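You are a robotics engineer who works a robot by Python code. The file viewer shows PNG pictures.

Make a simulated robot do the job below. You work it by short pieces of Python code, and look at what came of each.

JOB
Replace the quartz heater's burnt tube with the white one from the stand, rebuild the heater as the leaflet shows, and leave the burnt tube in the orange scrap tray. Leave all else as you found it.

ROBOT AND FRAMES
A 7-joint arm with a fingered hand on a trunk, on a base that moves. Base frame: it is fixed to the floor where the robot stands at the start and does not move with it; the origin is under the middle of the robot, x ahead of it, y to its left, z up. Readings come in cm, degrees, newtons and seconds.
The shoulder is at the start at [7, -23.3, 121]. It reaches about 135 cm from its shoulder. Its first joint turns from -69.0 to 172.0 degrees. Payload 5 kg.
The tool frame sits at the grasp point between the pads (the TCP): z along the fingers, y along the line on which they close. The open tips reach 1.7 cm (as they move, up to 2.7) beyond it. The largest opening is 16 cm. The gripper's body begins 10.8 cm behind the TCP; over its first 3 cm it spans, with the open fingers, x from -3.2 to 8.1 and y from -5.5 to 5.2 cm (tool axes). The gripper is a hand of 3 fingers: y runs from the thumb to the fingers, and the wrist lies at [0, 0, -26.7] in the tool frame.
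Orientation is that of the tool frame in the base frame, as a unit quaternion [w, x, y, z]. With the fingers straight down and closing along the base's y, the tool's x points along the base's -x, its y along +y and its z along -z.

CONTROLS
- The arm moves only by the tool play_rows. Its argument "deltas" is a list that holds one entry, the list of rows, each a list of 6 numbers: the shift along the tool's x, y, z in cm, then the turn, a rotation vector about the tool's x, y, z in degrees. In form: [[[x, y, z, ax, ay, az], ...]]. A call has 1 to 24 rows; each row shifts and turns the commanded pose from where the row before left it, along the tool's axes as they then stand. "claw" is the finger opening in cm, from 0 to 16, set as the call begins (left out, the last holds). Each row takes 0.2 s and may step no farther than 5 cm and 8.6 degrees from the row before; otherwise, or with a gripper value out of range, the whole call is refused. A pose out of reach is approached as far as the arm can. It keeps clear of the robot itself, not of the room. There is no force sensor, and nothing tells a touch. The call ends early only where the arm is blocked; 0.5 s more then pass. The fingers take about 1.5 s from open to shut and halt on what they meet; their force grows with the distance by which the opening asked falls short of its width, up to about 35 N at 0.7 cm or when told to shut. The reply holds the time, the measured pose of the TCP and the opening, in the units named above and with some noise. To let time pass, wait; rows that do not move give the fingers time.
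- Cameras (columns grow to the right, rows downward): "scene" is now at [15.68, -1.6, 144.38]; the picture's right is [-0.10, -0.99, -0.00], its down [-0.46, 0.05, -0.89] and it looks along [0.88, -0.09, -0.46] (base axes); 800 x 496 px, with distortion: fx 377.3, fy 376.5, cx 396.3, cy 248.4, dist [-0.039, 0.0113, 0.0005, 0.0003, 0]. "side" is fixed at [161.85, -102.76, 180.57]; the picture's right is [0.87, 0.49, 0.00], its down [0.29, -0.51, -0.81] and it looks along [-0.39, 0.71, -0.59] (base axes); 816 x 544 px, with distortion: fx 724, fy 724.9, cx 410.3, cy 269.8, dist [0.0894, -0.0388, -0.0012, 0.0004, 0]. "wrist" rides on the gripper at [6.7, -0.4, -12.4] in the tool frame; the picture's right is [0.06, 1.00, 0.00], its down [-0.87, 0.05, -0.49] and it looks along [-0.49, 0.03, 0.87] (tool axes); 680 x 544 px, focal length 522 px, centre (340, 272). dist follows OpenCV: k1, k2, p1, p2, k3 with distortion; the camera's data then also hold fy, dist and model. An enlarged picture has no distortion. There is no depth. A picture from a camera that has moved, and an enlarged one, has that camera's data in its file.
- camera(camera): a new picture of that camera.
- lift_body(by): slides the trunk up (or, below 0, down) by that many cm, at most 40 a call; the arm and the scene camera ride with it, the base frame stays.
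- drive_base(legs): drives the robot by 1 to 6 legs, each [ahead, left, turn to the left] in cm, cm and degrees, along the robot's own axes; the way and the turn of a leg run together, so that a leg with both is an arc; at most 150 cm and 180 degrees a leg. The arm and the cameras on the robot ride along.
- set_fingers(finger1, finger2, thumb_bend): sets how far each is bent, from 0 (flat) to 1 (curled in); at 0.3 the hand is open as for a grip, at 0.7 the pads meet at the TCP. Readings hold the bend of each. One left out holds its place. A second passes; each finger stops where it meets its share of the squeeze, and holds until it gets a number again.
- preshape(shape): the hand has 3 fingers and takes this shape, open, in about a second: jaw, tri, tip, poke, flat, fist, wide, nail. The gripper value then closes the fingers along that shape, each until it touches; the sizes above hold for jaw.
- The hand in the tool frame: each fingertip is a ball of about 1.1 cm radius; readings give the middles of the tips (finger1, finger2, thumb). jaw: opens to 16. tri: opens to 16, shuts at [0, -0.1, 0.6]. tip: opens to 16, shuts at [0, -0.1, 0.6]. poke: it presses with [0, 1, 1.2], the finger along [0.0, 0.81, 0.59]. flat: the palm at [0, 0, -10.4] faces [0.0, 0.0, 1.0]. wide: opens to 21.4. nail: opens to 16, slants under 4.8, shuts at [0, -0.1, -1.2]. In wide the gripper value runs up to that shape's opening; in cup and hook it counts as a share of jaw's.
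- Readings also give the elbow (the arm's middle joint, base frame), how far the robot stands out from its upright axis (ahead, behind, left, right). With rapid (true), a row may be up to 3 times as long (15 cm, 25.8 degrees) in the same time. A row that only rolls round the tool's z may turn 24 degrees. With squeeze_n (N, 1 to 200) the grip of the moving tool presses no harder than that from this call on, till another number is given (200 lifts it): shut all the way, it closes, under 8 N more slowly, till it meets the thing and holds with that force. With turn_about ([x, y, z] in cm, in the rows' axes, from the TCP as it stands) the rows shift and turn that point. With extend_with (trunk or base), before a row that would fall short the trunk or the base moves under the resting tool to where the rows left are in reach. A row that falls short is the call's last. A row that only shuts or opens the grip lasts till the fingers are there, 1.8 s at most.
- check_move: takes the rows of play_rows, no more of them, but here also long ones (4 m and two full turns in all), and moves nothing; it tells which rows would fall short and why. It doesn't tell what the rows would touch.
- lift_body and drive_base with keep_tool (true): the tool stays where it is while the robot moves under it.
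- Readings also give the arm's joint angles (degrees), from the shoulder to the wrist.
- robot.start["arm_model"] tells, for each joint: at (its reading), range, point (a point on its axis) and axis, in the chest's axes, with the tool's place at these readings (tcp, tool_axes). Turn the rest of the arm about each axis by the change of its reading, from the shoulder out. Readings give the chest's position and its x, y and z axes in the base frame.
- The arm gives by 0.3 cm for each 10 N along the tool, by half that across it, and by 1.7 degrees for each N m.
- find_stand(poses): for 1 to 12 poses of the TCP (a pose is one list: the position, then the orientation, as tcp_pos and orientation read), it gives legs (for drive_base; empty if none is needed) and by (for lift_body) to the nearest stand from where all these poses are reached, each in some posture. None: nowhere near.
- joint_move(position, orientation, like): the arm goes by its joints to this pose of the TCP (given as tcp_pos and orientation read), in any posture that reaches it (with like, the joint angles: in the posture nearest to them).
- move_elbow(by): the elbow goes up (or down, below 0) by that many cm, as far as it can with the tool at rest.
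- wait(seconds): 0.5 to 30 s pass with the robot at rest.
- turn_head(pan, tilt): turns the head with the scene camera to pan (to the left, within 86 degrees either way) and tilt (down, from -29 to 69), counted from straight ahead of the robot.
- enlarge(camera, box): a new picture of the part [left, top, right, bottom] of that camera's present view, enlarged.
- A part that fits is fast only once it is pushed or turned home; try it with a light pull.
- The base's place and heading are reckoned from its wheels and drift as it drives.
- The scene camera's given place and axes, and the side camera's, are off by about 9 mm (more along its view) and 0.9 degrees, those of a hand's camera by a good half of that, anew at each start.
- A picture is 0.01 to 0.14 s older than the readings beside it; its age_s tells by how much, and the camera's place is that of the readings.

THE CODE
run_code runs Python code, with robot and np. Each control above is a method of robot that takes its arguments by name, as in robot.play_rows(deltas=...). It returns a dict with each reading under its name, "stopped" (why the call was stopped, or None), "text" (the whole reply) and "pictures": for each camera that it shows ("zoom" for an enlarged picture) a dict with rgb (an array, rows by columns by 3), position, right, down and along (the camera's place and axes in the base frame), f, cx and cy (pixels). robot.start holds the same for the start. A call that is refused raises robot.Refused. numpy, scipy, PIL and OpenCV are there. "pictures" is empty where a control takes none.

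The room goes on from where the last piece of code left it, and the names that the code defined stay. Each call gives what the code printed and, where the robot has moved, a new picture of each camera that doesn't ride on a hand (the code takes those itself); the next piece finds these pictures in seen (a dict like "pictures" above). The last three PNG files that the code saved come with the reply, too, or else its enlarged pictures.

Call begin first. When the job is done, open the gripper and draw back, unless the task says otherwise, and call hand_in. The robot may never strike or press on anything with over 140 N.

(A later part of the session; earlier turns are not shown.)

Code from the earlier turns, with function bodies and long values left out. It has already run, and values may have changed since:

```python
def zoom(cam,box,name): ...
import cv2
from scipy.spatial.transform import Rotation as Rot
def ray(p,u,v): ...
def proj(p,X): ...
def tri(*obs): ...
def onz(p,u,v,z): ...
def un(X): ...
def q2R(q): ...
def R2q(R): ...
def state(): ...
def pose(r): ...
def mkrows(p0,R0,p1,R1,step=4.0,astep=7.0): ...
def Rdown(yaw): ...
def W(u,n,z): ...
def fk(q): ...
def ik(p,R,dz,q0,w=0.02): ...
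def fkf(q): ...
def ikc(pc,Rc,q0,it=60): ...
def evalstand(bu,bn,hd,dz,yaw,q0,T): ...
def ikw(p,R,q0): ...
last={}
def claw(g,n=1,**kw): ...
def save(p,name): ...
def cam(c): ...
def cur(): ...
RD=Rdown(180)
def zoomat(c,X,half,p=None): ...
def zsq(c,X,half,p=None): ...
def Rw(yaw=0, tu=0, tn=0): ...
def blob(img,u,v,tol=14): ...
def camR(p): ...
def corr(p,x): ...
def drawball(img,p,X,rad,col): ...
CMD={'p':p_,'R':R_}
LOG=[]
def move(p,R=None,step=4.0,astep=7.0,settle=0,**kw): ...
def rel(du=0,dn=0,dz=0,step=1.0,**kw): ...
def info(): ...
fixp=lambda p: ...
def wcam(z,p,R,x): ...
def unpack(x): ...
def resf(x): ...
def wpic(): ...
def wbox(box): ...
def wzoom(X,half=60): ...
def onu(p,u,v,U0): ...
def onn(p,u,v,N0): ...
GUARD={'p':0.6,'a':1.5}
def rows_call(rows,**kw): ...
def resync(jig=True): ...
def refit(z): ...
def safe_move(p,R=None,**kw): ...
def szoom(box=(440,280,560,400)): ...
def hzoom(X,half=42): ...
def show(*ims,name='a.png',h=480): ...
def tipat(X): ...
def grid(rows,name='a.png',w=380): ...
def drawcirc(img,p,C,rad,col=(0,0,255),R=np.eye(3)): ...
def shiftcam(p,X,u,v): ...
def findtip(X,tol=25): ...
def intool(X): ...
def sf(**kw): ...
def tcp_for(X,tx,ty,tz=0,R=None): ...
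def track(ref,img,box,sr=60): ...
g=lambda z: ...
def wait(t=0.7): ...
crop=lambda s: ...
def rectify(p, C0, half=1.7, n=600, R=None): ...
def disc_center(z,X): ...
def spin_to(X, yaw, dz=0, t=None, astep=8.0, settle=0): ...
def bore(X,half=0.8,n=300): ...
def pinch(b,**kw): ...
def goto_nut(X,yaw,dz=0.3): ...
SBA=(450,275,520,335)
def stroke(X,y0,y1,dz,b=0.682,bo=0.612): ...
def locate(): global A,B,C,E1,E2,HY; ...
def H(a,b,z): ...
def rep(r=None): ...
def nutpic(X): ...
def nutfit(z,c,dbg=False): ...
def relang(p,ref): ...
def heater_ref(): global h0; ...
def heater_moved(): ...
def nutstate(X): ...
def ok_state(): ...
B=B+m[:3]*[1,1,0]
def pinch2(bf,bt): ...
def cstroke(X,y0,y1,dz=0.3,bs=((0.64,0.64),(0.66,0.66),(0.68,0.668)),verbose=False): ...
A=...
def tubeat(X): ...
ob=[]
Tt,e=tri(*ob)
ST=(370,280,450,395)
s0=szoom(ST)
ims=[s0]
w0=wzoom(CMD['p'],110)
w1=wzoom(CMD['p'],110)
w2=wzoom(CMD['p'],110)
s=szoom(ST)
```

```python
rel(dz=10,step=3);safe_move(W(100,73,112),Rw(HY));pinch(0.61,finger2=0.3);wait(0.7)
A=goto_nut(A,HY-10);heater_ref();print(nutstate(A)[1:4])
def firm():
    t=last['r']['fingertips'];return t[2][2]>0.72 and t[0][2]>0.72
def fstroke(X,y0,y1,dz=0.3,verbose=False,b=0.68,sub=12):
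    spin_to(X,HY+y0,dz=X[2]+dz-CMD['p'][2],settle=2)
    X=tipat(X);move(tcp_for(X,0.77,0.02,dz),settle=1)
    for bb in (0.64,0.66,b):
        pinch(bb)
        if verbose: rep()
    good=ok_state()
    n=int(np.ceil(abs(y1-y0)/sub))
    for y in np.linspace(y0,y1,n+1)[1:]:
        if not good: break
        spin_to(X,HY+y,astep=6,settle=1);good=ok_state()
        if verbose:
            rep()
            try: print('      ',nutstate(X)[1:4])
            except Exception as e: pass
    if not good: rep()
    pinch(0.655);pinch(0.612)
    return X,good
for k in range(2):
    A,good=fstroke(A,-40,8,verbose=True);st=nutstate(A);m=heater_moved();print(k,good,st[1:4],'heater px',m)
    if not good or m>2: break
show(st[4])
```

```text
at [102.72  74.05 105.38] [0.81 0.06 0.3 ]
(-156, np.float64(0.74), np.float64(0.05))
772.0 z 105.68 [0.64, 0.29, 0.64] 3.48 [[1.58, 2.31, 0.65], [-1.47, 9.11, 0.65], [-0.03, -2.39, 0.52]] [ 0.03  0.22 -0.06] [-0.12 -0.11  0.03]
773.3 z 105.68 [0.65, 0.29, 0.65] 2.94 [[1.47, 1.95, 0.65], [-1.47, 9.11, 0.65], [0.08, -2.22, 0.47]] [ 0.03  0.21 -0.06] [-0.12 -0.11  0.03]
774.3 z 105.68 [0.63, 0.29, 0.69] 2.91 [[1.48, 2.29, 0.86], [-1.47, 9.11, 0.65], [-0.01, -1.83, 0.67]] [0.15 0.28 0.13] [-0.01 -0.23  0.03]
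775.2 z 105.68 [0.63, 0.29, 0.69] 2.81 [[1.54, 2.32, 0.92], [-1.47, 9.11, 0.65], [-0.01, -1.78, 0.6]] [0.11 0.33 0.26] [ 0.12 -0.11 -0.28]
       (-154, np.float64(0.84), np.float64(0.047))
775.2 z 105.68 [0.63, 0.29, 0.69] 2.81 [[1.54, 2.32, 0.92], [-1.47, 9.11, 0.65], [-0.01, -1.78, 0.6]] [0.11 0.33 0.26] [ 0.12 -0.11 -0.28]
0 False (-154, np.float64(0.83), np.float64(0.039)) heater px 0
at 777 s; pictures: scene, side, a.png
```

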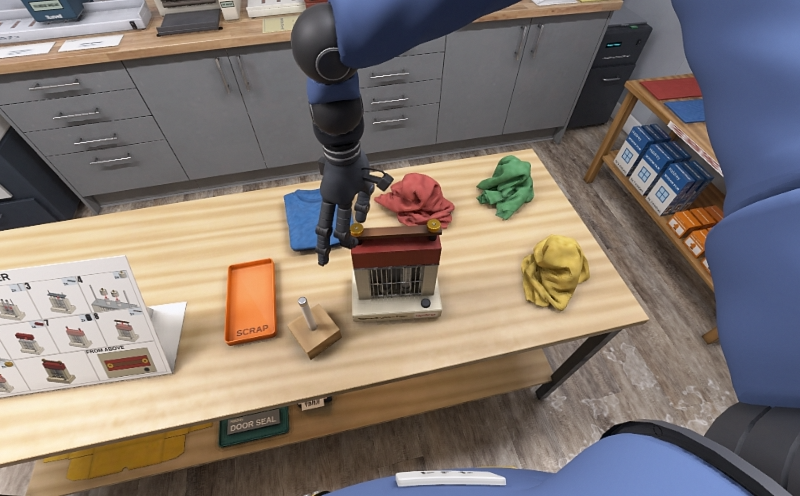

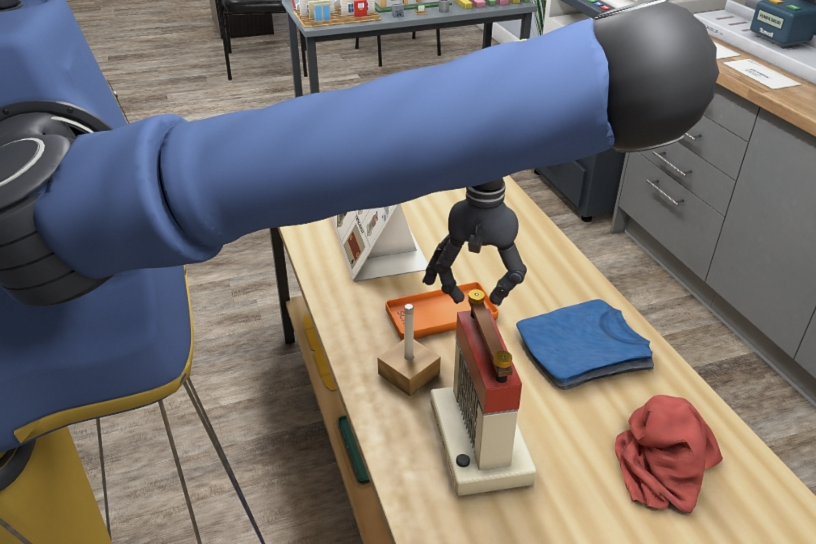

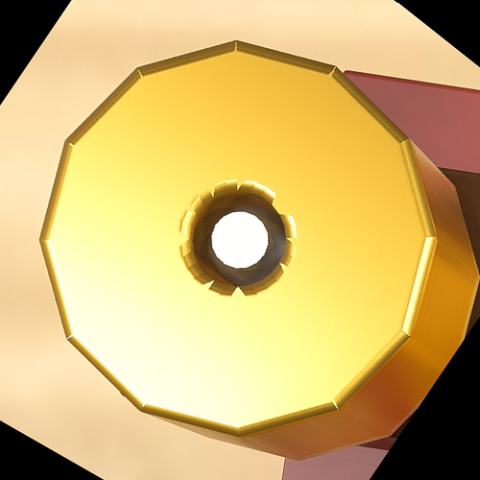

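```python
PT=np.array([0.77,0.28,0])
def ok_state():
    r=last['r'];t=r['fingertips'];e=np.array(r['tcp_pos'])-CMD['p']
    return t[0][1]>1.7 and -2.6<t[2][1]<-1.5 and e[2]<0.6 and np.linalg.norm(e[:2])<0.5
def fstroke(X,y0,y1,dz=0.25,verbose=False,bs=((0.625,0.653),(0.646,0.672),(0.67,0.684)),sub=12):
    spin_to(X,HY+y0,dz=X[2]+dz-CMD['p'][2],settle=2)
    X=tipat(X);move(tcp_for(X,PT[0],PT[1],dz),settle=1)
    for bb in bs:
        pinch2(*bb)
        if verbose: rep()
    good=ok_state()
    n=int(np.ceil(abs(y1-y0)/sub))
    for y in np.linspace(y0,y1,n+1)[1:]:
        if not good: break
        spin_to(X,HY+y,astep=6,settle=1);good=ok_state()
        if verbose:
            rep()
            try: print('      ',nutstate(X)[1:4])
            except Exception as e: pass
    if not good: rep()
    pinch2(0.635,0.665);pinch2(0.6,0.625)
    return X,good
for k in range(2):
    A,good=fstroke(A,-40,8,verbose=True);st=nutstate(A);m=heater_moved();print(k,good,st[1:4],'heater px',m)
    if not good or m>2: break
show(st[4])
```

```text
779.6 z 105.63 [0.62, 0.29, 0.65] 3.62 [[1.56, 2.71, 0.72], [-1.47, 9.11, 0.65], [0.03, -2.23, 0.52]] [-0.08  0.28 -0.08] [-0.11  0.12  0.2 ]
780.7 z 105.63 [0.63, 0.29, 0.68] 3.01 [[1.47, 2.45, 0.65], [-1.47, 9.11, 0.65], [0.0, -1.83, 0.47]] [-0.03  0.23 -0.07] [-0.  -0.   0.2]
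782.0 z 105.63 [0.63, 0.29, 0.67] 3.1 [[1.41, 2.26, 0.95], [-1.47, 9.11, 0.65], [0.07, -2.0, 0.62]] [-0.19  0.19  0.01] [-0.22  0.13  0.2 ]
783.3 z 105.63 [0.62, 0.29, 0.69] 2.92 [[1.52, 2.5, 0.99], [-1.47, 9.11, 0.65], [0.04, -1.68, 0.67]] [-0.04  0.25  0.1 ] [-0.11 -0.12 -0.12]
       (-156, np.float64(0.81), np.float64(0.047))
784.1 z 105.63 [0.61, 0.29, 0.69] 2.97 [[1.51, 2.51, 1.12], [-1.47, 9.11, 0.65], [0.04, -1.68, 0.67]] [ 0.09  0.3  -0.14] [-0.23 -0.03 -0.56]
       (-154, np.float64(0.79), np.float64(0.055))
785.4 z 105.63 [0.61, 0.29, 0.68] 3.0 [[1.55, 2.37, 1.24], [-1.47, 9.11, 0.65], [0.01, -1.81, 0.41]] [ 0.19  0.32 -0.07] [-0.19 -0.17 -0.01]
       (-154, np.float64(0.78), np.float64(0.059))
786.7 z 105.63 [0.66, 0.29, 0.67] 2.33 [[1.52, 1.39, 1.2], [-1.47, 9.11, 0.65], [0.01, -2.07, 0.65]] [0.34 0.31 0.62] [-0.64 -0.24  0.1 ]
       (-170, np.float64(0.83), np.float64(0.036))
786.7 z 105.63 [0.66, 0.29, 0.67] 2.33 [[1.52, 1.39, 1.2], [-1.47, 9.11, 0.65], [0.01, -2.07, 0.65]] [0.34 0.31 0.62] [-0.64 -0.24  0.1 ]
0 False (-168, np.float64(0.78), np.float64(0.046)) heater px 9
at 789 s; pictures: scene, side, a.png
```

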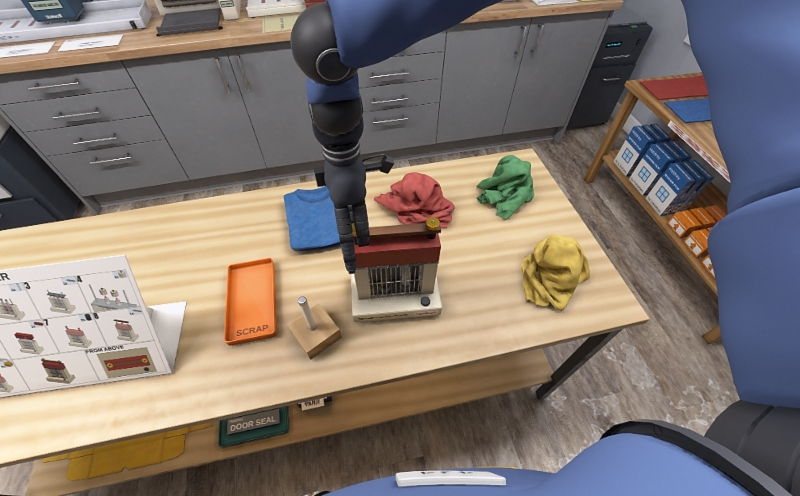

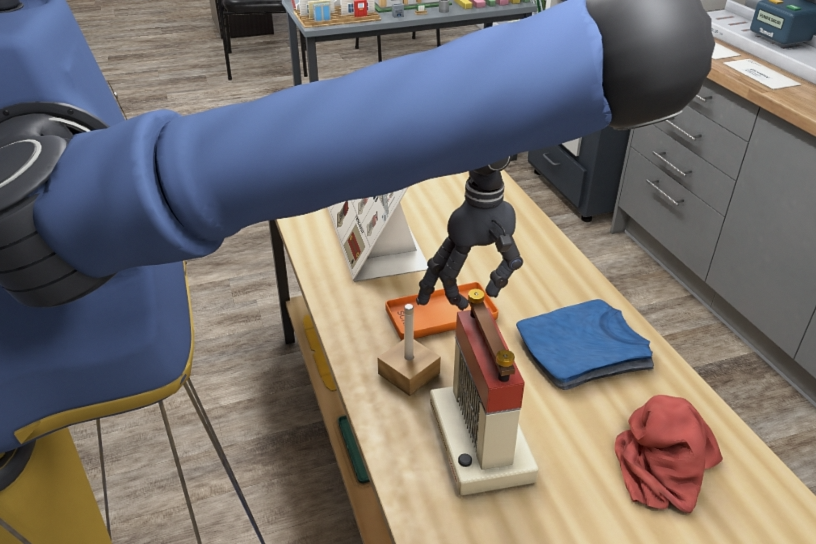

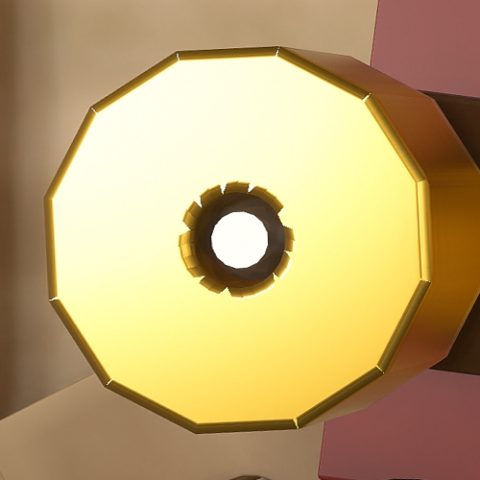

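```python
rel(dz=4);claw(6,1);B=B+W(0,0.35,0);A=A+W(-0.2,0,0);locate();heater_ref()
claw(1.35,3,squeeze_n=200);rep()
TC=np.array([0,0.3,0])
move(tcp_for(A,0,0.3,3.5,Rw(HY-40)),Rw(HY-40),settle=2)
z=wzoom(A,110);show(g(z))
for zc in (107.4,107.1,106.9,106.7,106.5,106.3):
    p=tcp_for(A,0,0.3,0);p[2]=zc;move(p,step=0.5,settle=2);rep()
print(heater_moved())
show(g(z),g(wzoom(A,110)),g(szoom(SBA)))
```

```text
A [102.42  74.06 105.38] B [118.19  72.03 105.38] yaw -7.32 len 15.9
795.8 z 110.00 [0.67, 0.67, 0.66] 1.37 [[1.53, 1.63, 0.58], [-1.5, 1.63, 0.65], [-0.02, -1.77, 0.46]] [-0.12  0.31 -0.15] [ 0.04 -0.11 -0.01]
798.7 z 107.40 [0.67, 0.67, 0.66] 1.38 [[1.53, 1.63, 0.58], [-1.46, 1.65, 0.58], [-0.02, -1.77, 0.46]] [-0.1   0.2   0.05] [-0.11  0.12  0.17]
799.4 z 107.10 [0.67, 0.67, 0.66] 1.38 [[1.53, 1.63, 0.58], [-1.46, 1.65, 0.58], [-0.02, -1.77, 0.46]] [ 0.04  0.24 -0.14] [-0.22  0.24  0.17]
800.1 z 106.90 [0.67, 0.67, 0.66] 1.39 [[1.53, 1.63, 0.58], [-1.46, 1.65, 0.58], [0.06, -1.87, 0.5]] [-0.15  0.21  0.07] [-0.11  0.12  0.17]
800.8 z 106.70 [0.67, 0.67, 0.66] 1.34 [[1.48, 1.68, 0.65], [-1.46, 1.65, 0.58], [0.06, -1.87, 0.5]] [0.02 0.17 0.14] [-0.22  0.12  0.17]
801.5 z 106.50 [0.67, 0.67, 0.67] 1.26 [[1.48, 1.68, 0.65], [-1.46, 1.65, 0.58], [0.06, -1.87, 0.5]] [-0.07  0.22  0.31] [-0.22  0.12  0.25]
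802.6 z 106.30 [0.67, 0.67, 0.67] 1.47 [[1.43, 1.79, 0.56], [-1.46, 1.65, 0.58], [0.06, -1.87, 0.5]] [0.   0.03 0.36] [-0.11  0.12  0.17]
0
at 803 s; pictures: scene, side, a.png
```

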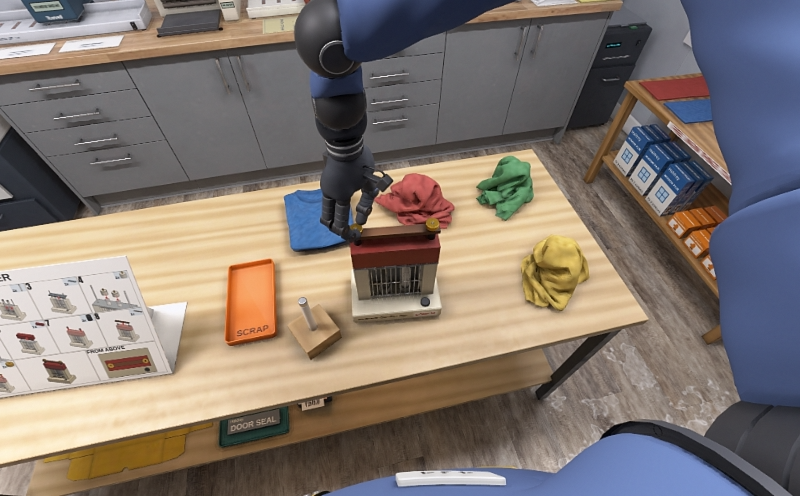

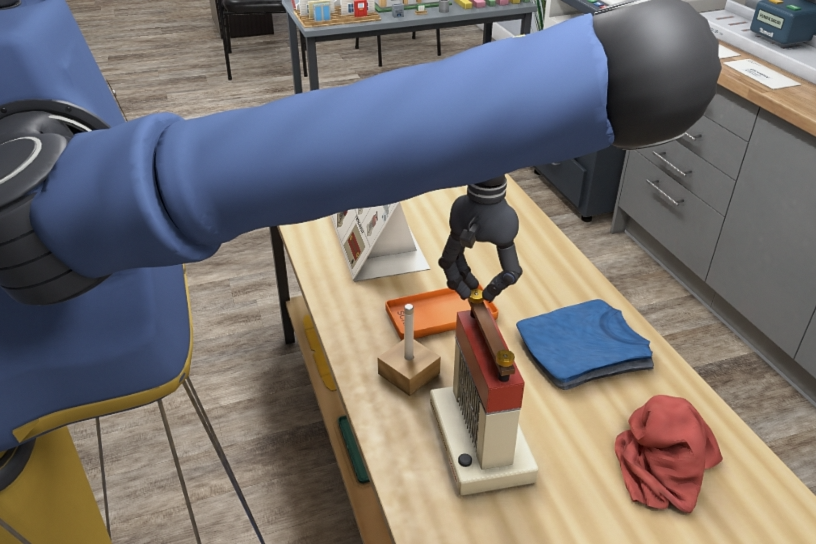

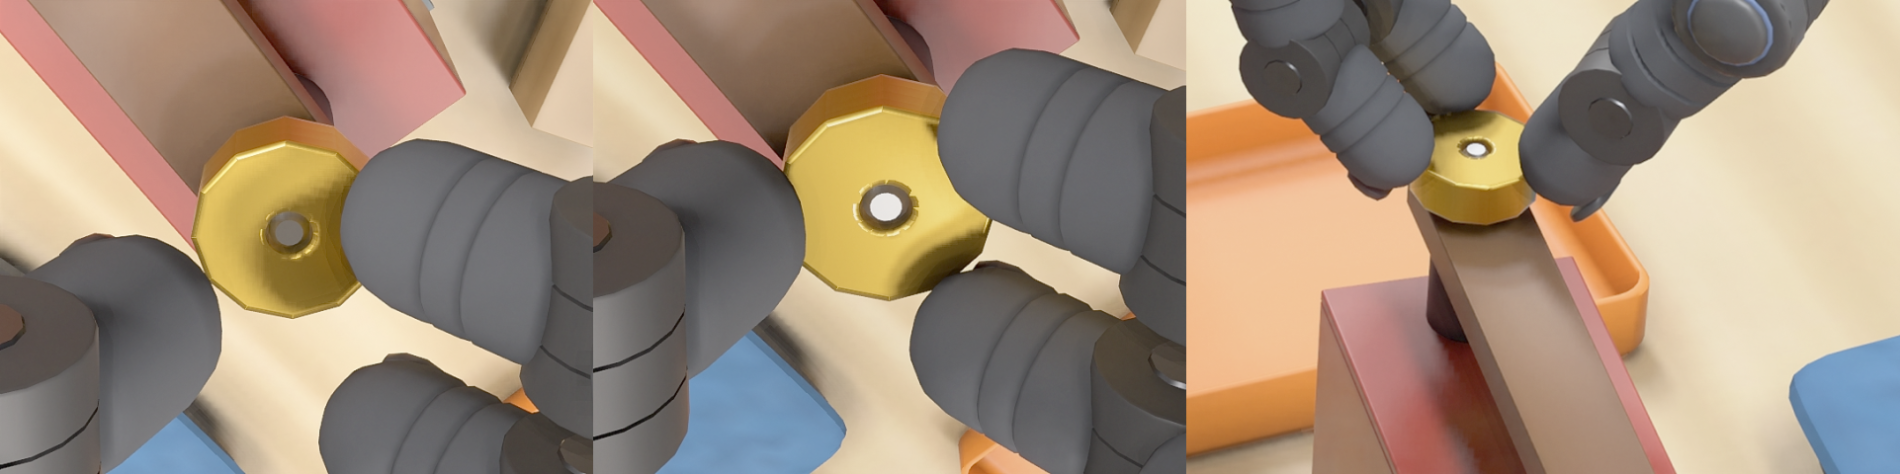

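```python
def yawnow(): return np.degrees(Rot.from_matrix(CMD['R']@RD.T).as_rotvec()[2])
def ns(X):
    try: return nutstate(X+[0,0,-0.0])[1:4]
    except Exception as e: return 'n/a'
print(ns(A))
for y in (-28,-16,-4):
    spin_to(A,HY+y,t=TC,astep=6,settle=1);rep();print('     ',ns(A),heater_moved())
show(g(wzoom(A,110)),g(szoom(SBA)))
```

```text
(-168, np.float64(0.87), np.float64(0.044))
803.9 z 106.30 [0.65, 0.67, 0.67] 1.3 [[1.48, 1.92, 0.81], [-1.46, 1.65, 0.58], [-0.13, -2.01, 0.53]] [-0.1   0.02  0.35] [-0.11 -0.01 -0.3 ]
      (-168, np.float64(0.79), np.float64(0.044)) 0
805.2 z 106.30 [0.65, 0.66, 0.67] 1.3 [[1.49, 2.04, 0.71], [-1.52, 1.81, 0.71], [-0.13, -2.01, 0.53]] [-0.06  0.12  0.19] [ 0.11  0.02 -0.23]
      (-166, np.float64(0.76), np.float64(0.054)) 0
806.5 z 106.30 [0.66, 0.67, 0.66] 1.57 [[1.57, 1.9, 0.71], [-1.54, 1.81, 0.62], [-0.01, -1.96, 0.46]] [0.16 0.21 0.15] [-0.19 -0.17  0.04]
      (-168, np.float64(0.78), np.float64(0.056)) 0
at 806 s; pictures: scene, side, a.png
```

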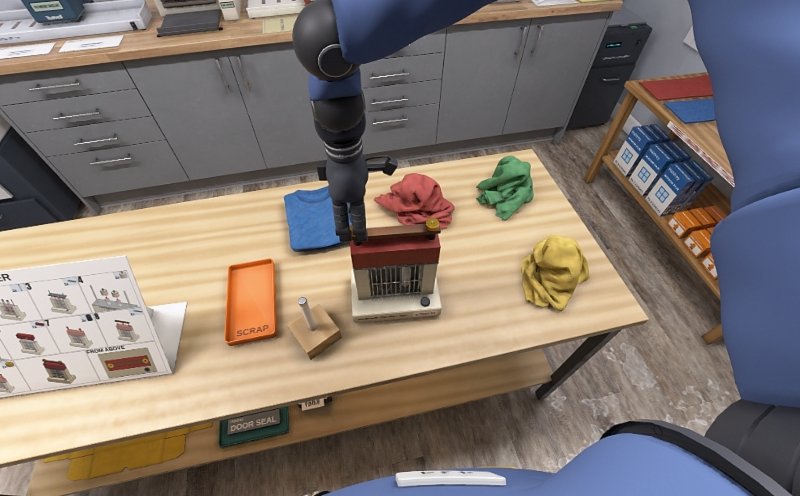

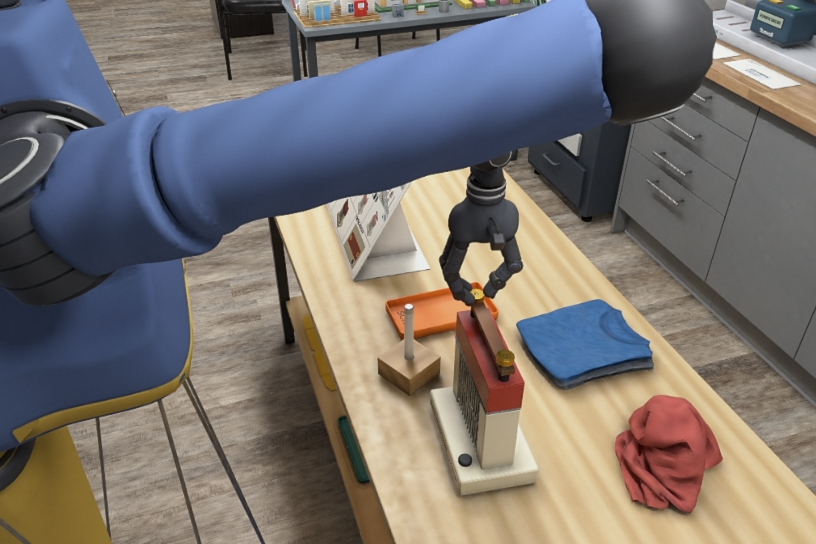

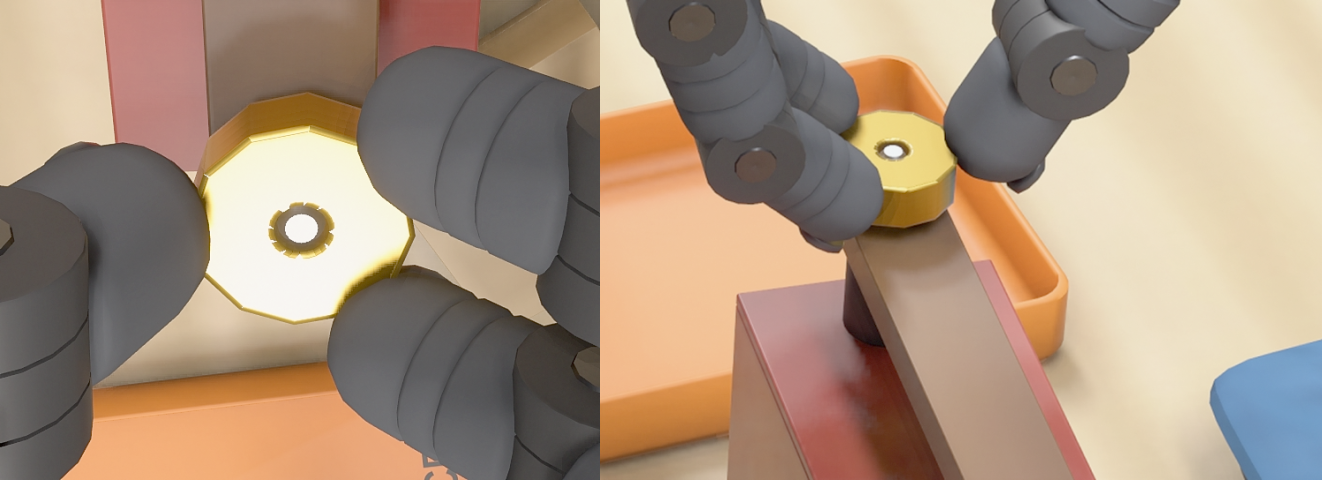

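```python
GUARD['p']=1.6
claw(0.8,2);rep()
rel(dz=-0.3,step=0.15,settle=1);rep()
for y in (8,20,32):
    spin_to(A,HY+y,t=TC,astep=6,settle=1);rep();m=heater_moved();print('     ',ns(A+[0,0,-0.3]),m)
    if m>2: break
show(g(wzoom(A,110)),g(szoom(SBA)))
```

```text
807.4 z 106.30 [0.68, 0.69, 0.68] 1.3 [[1.49, 1.57, 0.55], [-1.53, 1.28, 0.54], [0.02, -1.01, 0.16]] [-0.05  0.01  0.39] [-0.08 -0.14  0.29]
808.4 z 106.00 [0.67, 0.69, 0.68] 1.29 [[1.49, 1.57, 0.55], [-1.53, 1.28, 0.54], [0.02, -1.01, 0.16]] [-0.04  0.03  0.69] [-0.08 -0.14  0.29]
809.4 z 106.00 [0.67, 0.69, 0.68] 1.3 [[1.45, 1.72, 0.65], [-1.53, 1.28, 0.54], [0.01, -0.88, 0.0]] [-0.14  0.25  0.81] [ 0.36  0.02 -0.78]
      (-160, np.float64(0.45), np.float64(0.027)) 1
810.2 z 106.00 [0.66, 0.69, 0.68] 1.23 [[1.45, 1.72, 0.65], [-1.53, 1.17, 0.57], [0.01, -0.88, 0.0]] [-0.14 -0.03  0.88] [ 0.2   0.11 -0.74]
      n/a 1
811.0 z 106.00 [0.66, 0.7, 0.69] 1.22 [[1.45, 1.72, 0.65], [-1.53, 1.17, 0.57], [0.01, -0.88, 0.0]] [-0.04  0.08  0.81] [ 0.45  0.16 -0.78]
      n/a 1
at 811 s; pictures: scene, side, a.png
```

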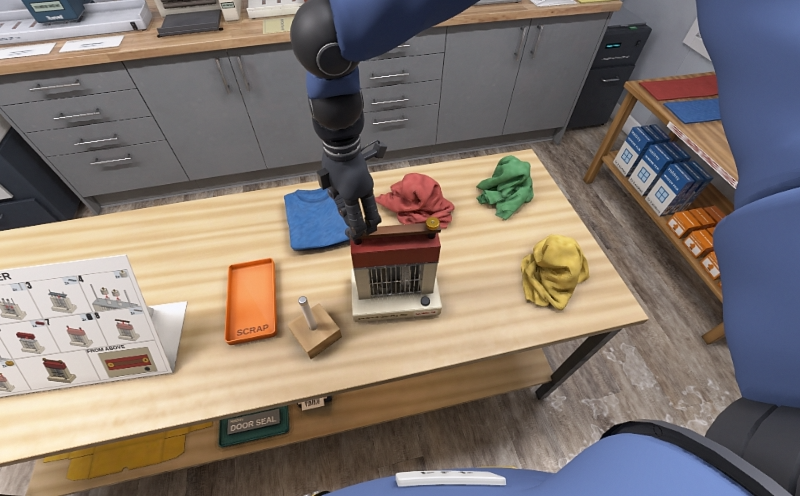

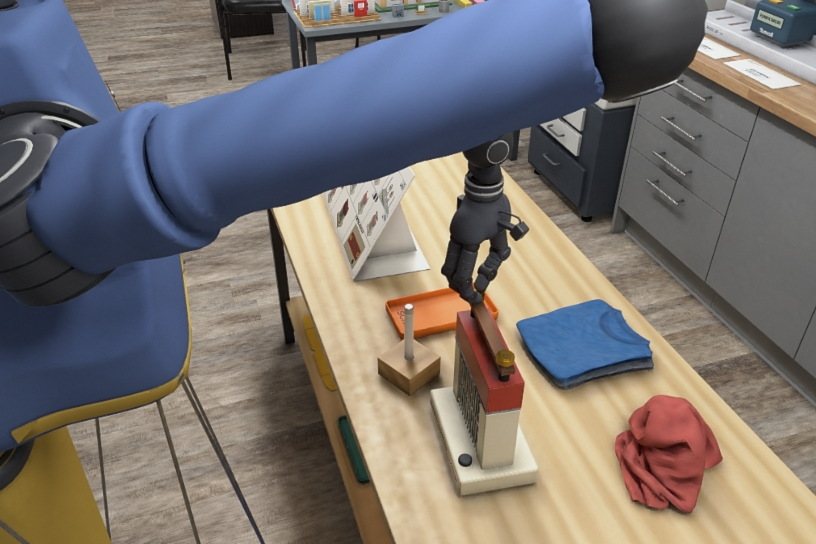

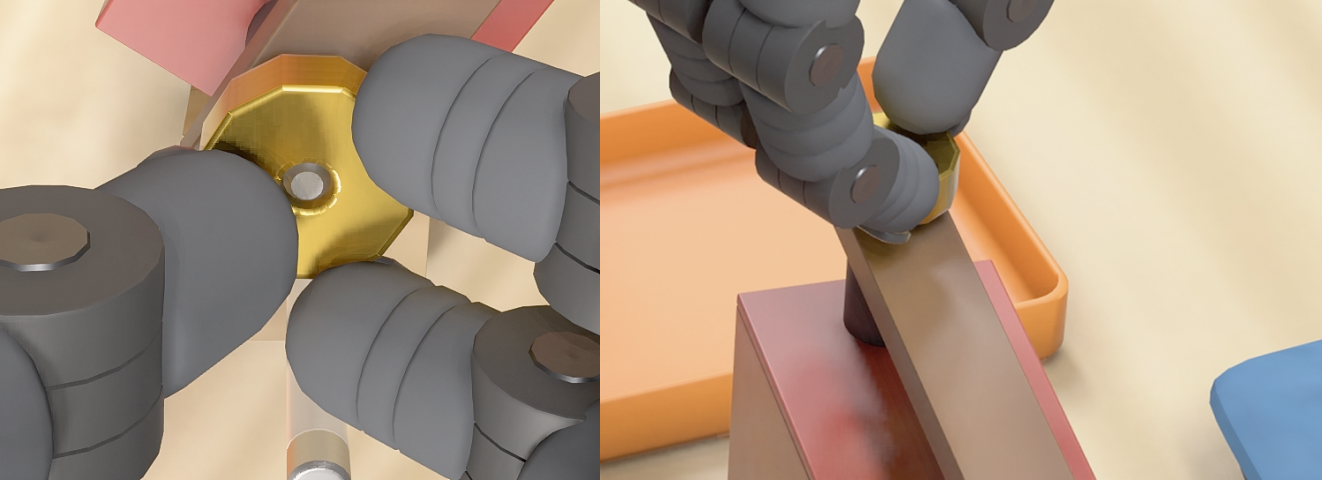

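```python
rel(dz=1.6,step=0.4);claw(4,2);spin_to(A,HY-5,t=TC,dz=A[2]+0.5-CMD['p'][2]+1.5,settle=1);rel(dz=-1.5,settle=2)
st=nutstate(A);print(st[1:4],heater_moved());show(st[4])
```

```text
(-148, np.float64(0.78), np.float64(0.048)) 4
at 816 s; pictures: scene, side, a.png
```

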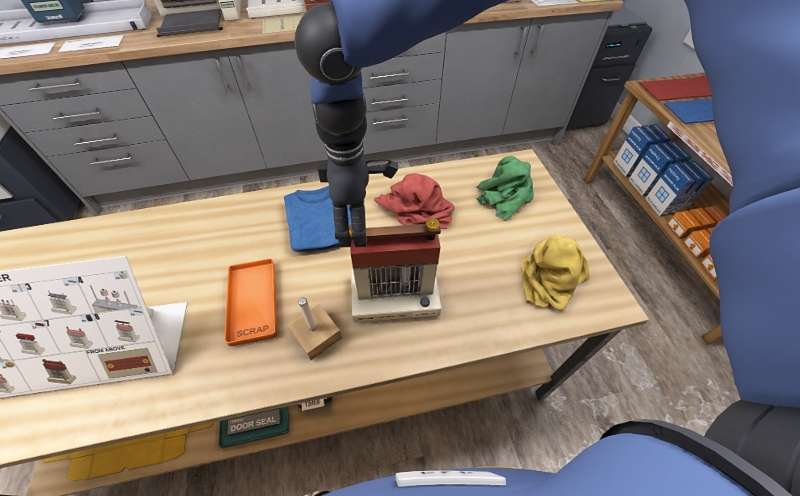

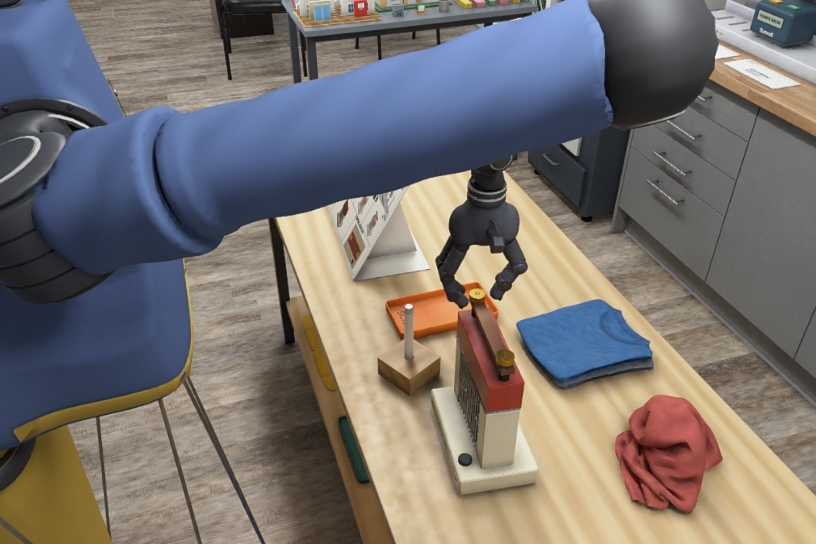

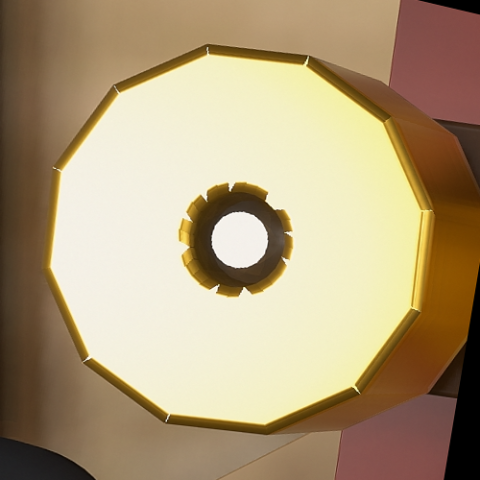

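```python
def clutch(X,y0,y1,gap=1.0,yc=0.45,press=0.55,sub=24,verbose=True,astep=8):
    t=np.array([0,yc,0.])
    spin_to(X,HY+y0,t=t,dz=X[2]+2.6-CMD['p'][2],settle=1)
    claw(gap,1)
    p=tcp_for(X,0,yc,0);p[2]=X[2]+1.6;move(p,step=0.6)
    p[2]=X[2]+press;move(p,step=0.3,settle=1)
    if verbose: rep()
    n=int(np.ceil(abs(y1-y0)/sub));good=True
    for y in np.linspace(y0,y1,n+1)[1:]:
        spin_to(X,HY+y,t=t,astep=astep);m=heater_moved()
        if verbose: rep();print('     heater',m)
        if m>3: good=False;break
    rel(dz=X[2]+2.6-CMD['p'][2],step=0.5)
    return good
def look(X,yaw=-5):
    claw(4,1);spin_to(X,HY+yaw,t=TC,dz=X[2]+2.6-CMD['p'][2]);rel(dz=-1.2,settle=2)
    st=nutstate(X);rel(dz=1.2);return st
A=st[0];heater_ref();rel(dz=2)
good=clutch(A,-50,46)
st=look(A);A=st[0];print(un(A),st[1:4],heater_moved());show(st[4])
```

```text
821.8 z 105.93 [0.69, 0.69, 0.67] 1.11 [[1.42, 1.36, 0.47], [-1.39, 1.46, 0.48], [0.03, -1.78, 0.5]] [-0.1   0.09  1.31] [-0.58  0.89  0.19]
823.1 z 105.93 [0.67, 0.64, 0.67] 1.08 [[1.5, 1.6, 0.6], [-1.58, 1.95, 0.83], [0.03, -1.78, 0.5]] [-0.37  0.28  1.46] [-0.96  0.5  -0.42]
     heater 0
Traceback (most recent call last):
  File "code87", line 20, in <module>
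    good=clutch(A,-50,46)
  File "code87", line 11, in clutch
    spin_to(X,HY+y,t=t,astep=astep);m=heater_moved()
    ~~~~~~~^^^^^^^^^^^^^^^^^^^^^^^^
  File "code58", line 13, in spin_to
    for i in range(0,len(rows),24): r=rows_call(rows[i:i+24])
                                      ~~~~~~~~~^^^^^^^^^^^^^^
  File "code30", line 11, in rows_call
    raise RuntimeError('off: %s\n%s'%(e,r['text']))
RuntimeError: off: [-0.47  0.64  1.51 -0.78  1.01 -0.79]
time: 824.4
tcp_pos: [125.66, -13.05, 107.44]
orientation: [0.01, 0.898, -0.441, -0.005]
finger_gap: 0.97
shape: jaw
bend: [0.67, 0.68, 0.67]
fingertips: [[1.48, 1.66, 0.75], [-1.4, 1.56, 0.71], [0.03, -1.78, 0.5]]
joint angles: [111.7, 22.0, -118.0, 116.8, -63.6, 10.7, 11.2]
elbow: [149.26, -44.17, 161.68]
joints allow a turn about the tool's z of: [160.0, -190.0]
trunk travel left (down, up): [-82.2, 11.8]
robot x, y, heading: [79.9, -57.66, 46.7]
stands out: [71.3, 28.0, 28.0, 50.3]
chest position: [80.22, -57.62, 143.32]
chest axes: [[0.6842, 0.7293, -0.0017], [-0.7293, 0.6842, 0.0005], [0.0015, 0.0009, 1.0]]
head pan, tilt: [-11.9, 52.1]
at 824 s; pictures: scene, side, 1351_zoom.png, 1358_zoom.png
```

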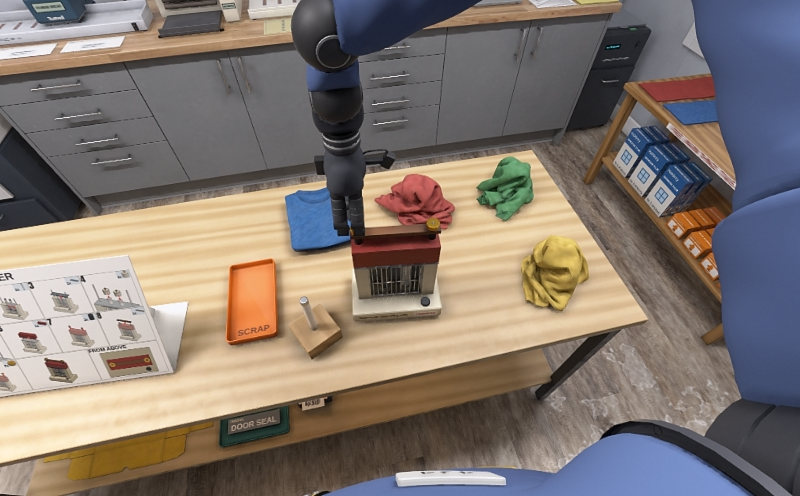

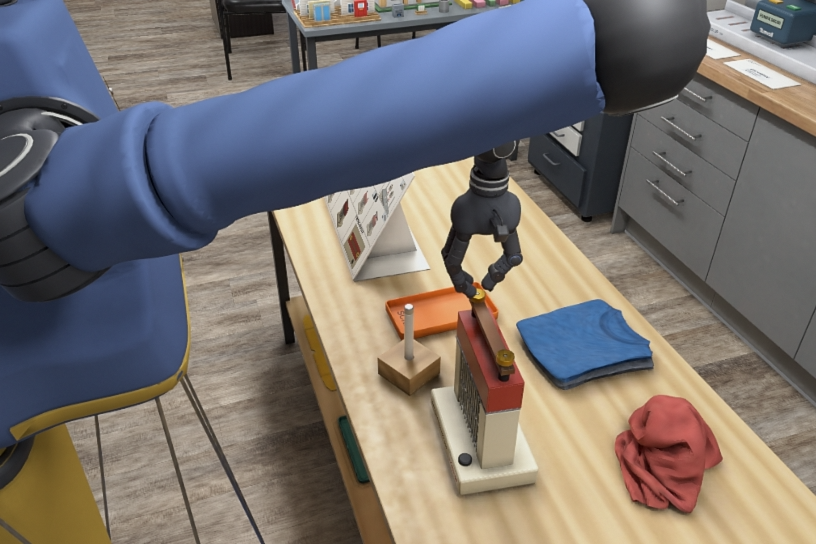

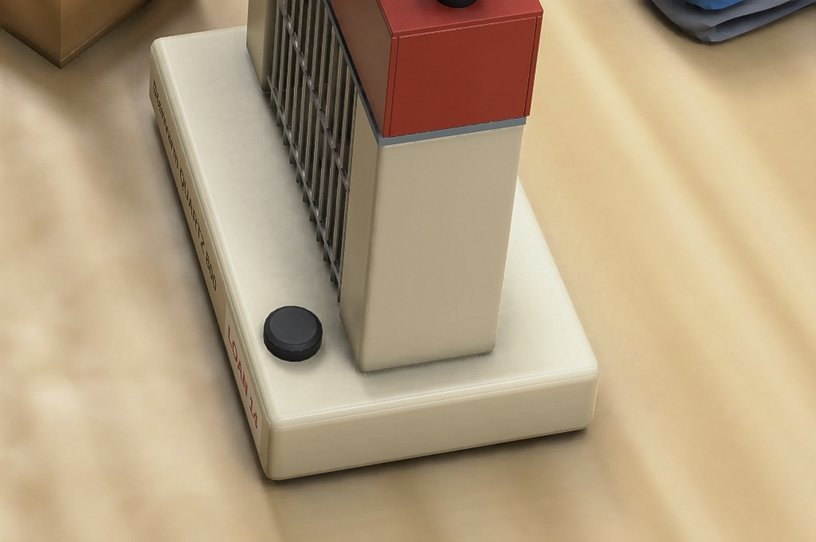

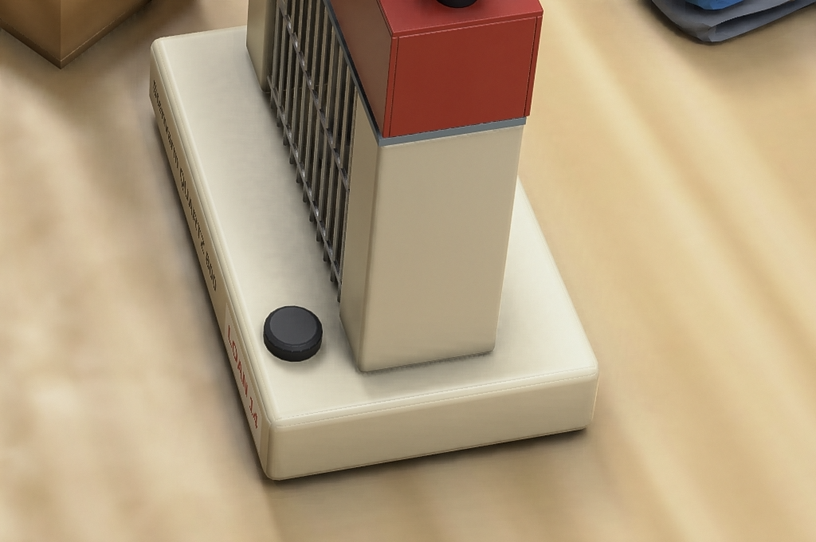

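```python
GUARD['p']=2.2;GUARD['a']=2.2
rel(dz=A[2]+2.8-CMD['p'][2],step=0.5,settle=1);rep()
st=look(A);A=st[0];print(un(A),st[1:4],heater_moved());show(st[4])
```

```text
825.9 z 108.18 [0.68, 0.68, 0.67] 0.94 [[1.47, 1.48, 0.67], [-1.4, 1.56, 0.71], [0.03, -1.78, 0.5]] [0.07 0.18 0.06] [-0.22 -0.06 -0.17]
[102.6   74.13 105.38] (-146, np.float64(0.78), np.float64(0.051)) 0
at 829 s; pictures: scene, side, a.png
```

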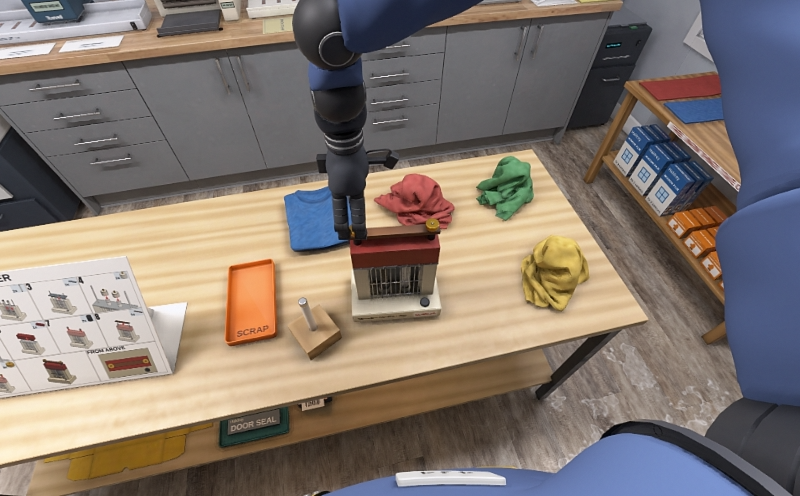

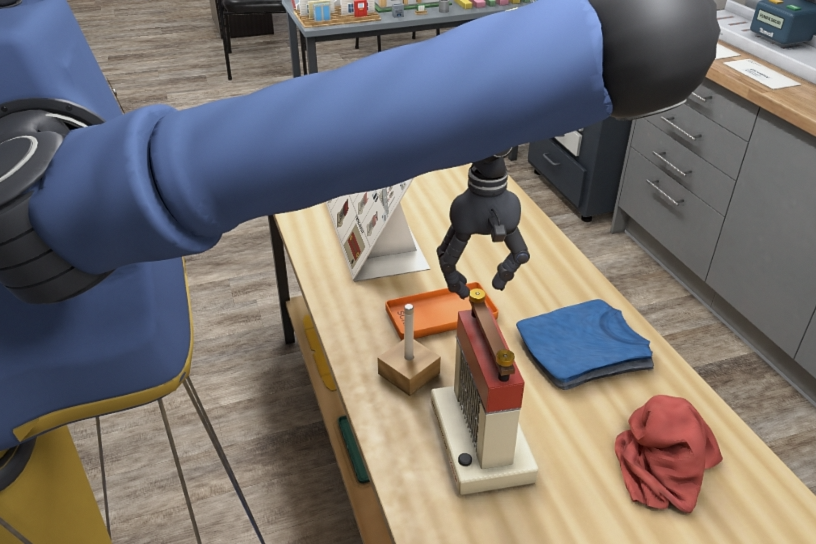

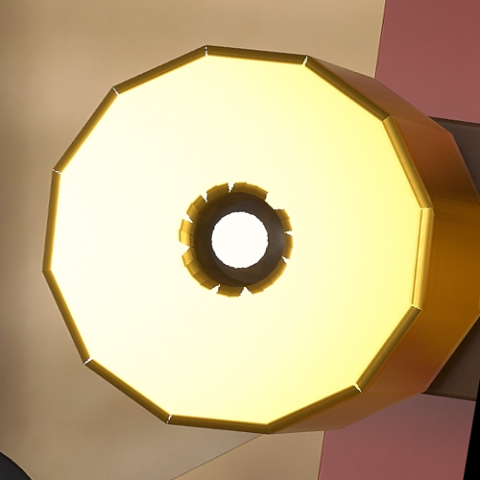

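```python
def clutch(X,y0,y1,gap0=1.45,gap=0.8,yc=0.28,z1=0.9,z2=0.6,sub=24,verbose=True,astep=8,hm=3):
    t=np.array([0,yc,0.])
    spin_to(X,HY+y0,t=t,dz=X[2]+2.6-CMD['p'][2],settle=1)
    claw(gap0,1)
    p=tcp_for(X,0,yc,0);p[2]=X[2]+1.6;move(p,step=0.6)
    p[2]=X[2]+z1;move(p,step=0.25,settle=1)
    if verbose: rep()
    if LOG[-1][2]>0.75: rel(dz=X[2]+2.6-CMD['p'][2],step=0.5);print('landed on top');return False
    claw(gap,2)
    p[2]=X[2]+z2;move(p,step=0.15)
    if verbose: rep()
    n=int(np.ceil(abs(y1-y0)/sub));good=True
    for y in np.linspace(y0,y1,n+1)[1:]:
        spin_to(X,HY+y,t=t,astep=astep);m=heater_moved()
        if verbose: rep();print('     heater',m)
        if m>hm: good=False;break
    rel(dz=0.7,step=0.35);claw(2.2,1);rel(dz=X[2]+2.6-CMD['p'][2],step=0.5)
    return good
heater_ref()
good=clutch(A,-50,70)
st=look(A);A=st[0];print(un(A),st[1:4],heater_moved());show(st[4])
```

```text
833.8 z 106.28 [0.66, 0.66, 0.66] 1.59 [[1.55, 1.82, 0.72], [-1.47, 1.92, 0.53], [0.0, -2.0, 0.42]] [0.09 0.31 0.28] [-0.24 -0.08  0.12]
835.4 z 105.98 [0.69, 0.68, 0.68] 1.35 [[1.48, 1.4, 0.55], [-1.51, 1.55, 0.43], [-0.01, -0.98, 0.17]] [-0.11  0.08  0.9 ] [-0.13 -0.1   0.12]
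836.6 z 105.98 [0.69, 0.68, 0.68] 1.35 [[1.48, 1.4, 0.55], [-1.51, 1.55, 0.43], [-0.01, -0.98, 0.17]] [-0.01  0.13  0.78] [-0.24  0.1  -0.51]
     heater 1
837.7 z 105.98 [0.69, 0.68, 0.68] 1.36 [[1.48, 1.4, 0.55], [-1.51, 1.55, 0.43], [-0.01, -0.98, 0.17]] [0.11 0.22 0.77] [ 0.19  0.17 -0.53]
     heater 1
838.6 z 105.98 [0.69, 0.68, 0.68] 1.36 [[1.48, 1.4, 0.55], [-1.51, 1.55, 0.43], [-0.01, -0.98, 0.17]] [0.01 0.11 0.77] [-0.05  0.1  -0.6 ]
     heater 1
839.5 z 105.98 [0.69, 0.68, 0.68] 1.36 [[1.48, 1.4, 0.55], [-1.51, 1.55, 0.43], [-0.01, -0.98, 0.17]] [0.06 0.23 0.86] [-0.07  0.09 -0.37]
     heater 1
840.4 z 105.98 [0.69, 0.68, 0.68] 1.36 [[1.48, 1.4, 0.55], [-1.51, 1.55, 0.43], [-0.01, -0.98, 0.17]] [0.08 0.21 0.78] [ 0.14  0.18 -0.44]
     heater 1
[102.61  74.12 105.38] (-28, np.float64(0.9), np.float64(0.074)) 1
at 850 s; pictures: scene, side, a.png
```

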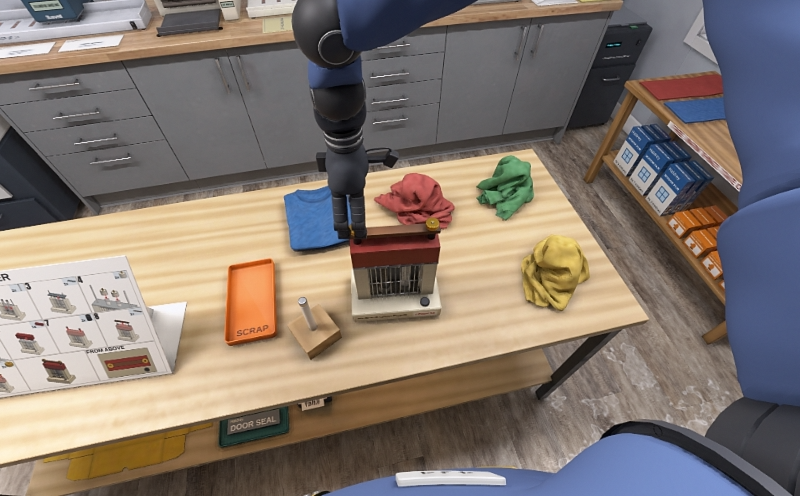

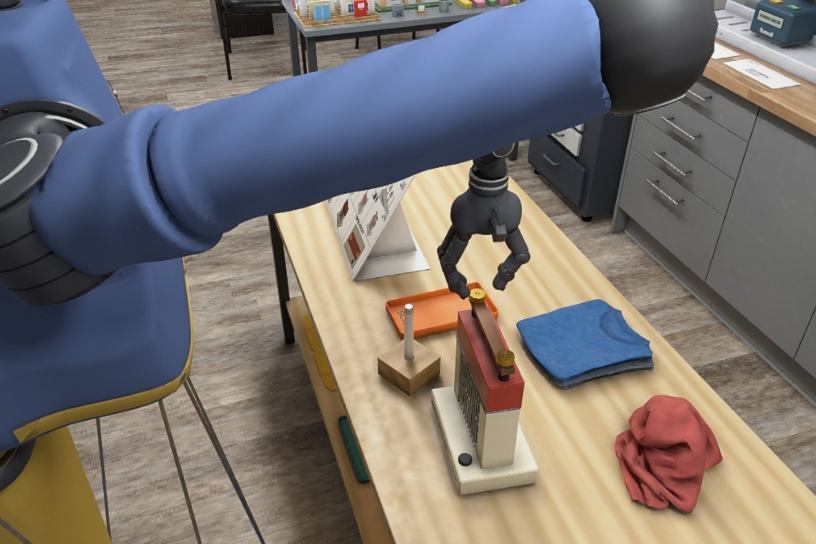

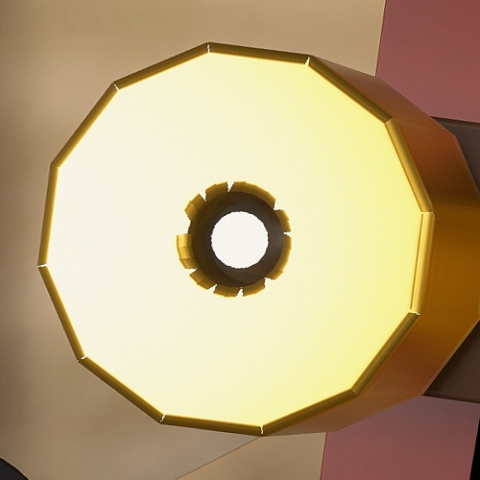

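```python
def clutch(X,y0,y1,h=0.0,gap0=1.45,gap=0.8,yc=0.28,z1=0.9,z2=0.6,sub=72,astep=8,hm=3):
    t=np.array([0,yc,0.]);zt=X[2]+h
    spin_to(X,HY+y0,t=t,dz=zt+2.6-CMD['p'][2],settle=1)
    claw(gap0,1)
    p=tcp_for(X,0,yc,0);p[2]=zt+1.6;move(p,step=0.6)
    p[2]=zt+z1;move(p,step=0.25,settle=1);e0=LOG[-1]
    if e0[2]>0.75: rep();rel(dz=zt+2.6-CMD['p'][2],step=0.5);print('landed on top');return False
    claw(gap,2)
    p[2]=zt+z2;move(p,step=0.15)
    n=int(np.ceil(abs(y1-y0)/sub));good=True;lg=[]
    for y in np.linspace(y0,y1,n+1)[1:]:
        spin_to(X,HY+y,t=t,astep=astep);m=heater_moved();lg.append((round(LOG[-1][2],2),round(LOG[-1][5],2),int(m)))
        if m>hm: good=False;break
    print('   z lag, yaw lag, heater',[tuple(float(a) for a in x) for x in lg],last['r']['fingertips'])
    rel(dz=0.7,step=0.35);claw(2.2,1);rel(dz=zt+2.6-CMD['p'][2],step=0.5)
    return good
def look(X,h=0,yaw=-5):
    claw(4,1);spin_to(X,HY+yaw,t=TC,dz=X[2]+h+2.6-CMD['p'][2]);rel(dz=-1.2,settle=2)
    st=nutstate(X);rel(dz=1.2);return st
hA=0
for k in range(3):
    heater_ref();good=clutch(A,-135,145,h=hA)
    st=look(A,hA);A=st[0];hA=st[3]-0.06;print(k,un(A),st[1:4],heater_moved())
    if not good: break
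show(st[4])
```

```text
z lag, yaw lag, heater [(0.84, -0.13, 1.0), (0.8, -0.14, 1.0), (0.85, -0.18, 1.0), (0.76, -0.12, 1.0)] [[1.58, 1.64, 0.51], [-1.55, 1.45, 0.33], [0.01, -1.04, 0.09]]
0 [102.49  74.08 105.38] (-108, np.float64(0.83), np.float64(0.146)) 1
   z lag, yaw lag, heater [(0.85, -0.23, 1.0), (0.83, -0.25, 1.0), (0.83, -0.18, 1.0), (0.88, -0.05, 1.0)] [[1.48, 1.39, 0.5], [-1.48, 1.47, 0.47], [-0.08, -0.95, 0.11]]
1 [102.56  74.06 105.38] (172, np.float64(0.81), np.float64(0.225)) 1
   z lag, yaw lag, heater [(0.64, 0.19, 0.0), (0.55, 0.37, 0.0), (0.57, 0.29, 0.0), (0.59, 0.04, 0.0)] [[1.52, 1.85, 0.59], [-1.54, 1.7, 0.5], [-0.04, -1.98, 0.43]]
2 [102.58  73.99 105.38] (90, np.float64(0.89), np.float64(0.299)) 0
at 931 s; pictures: scene, side, a.png
```

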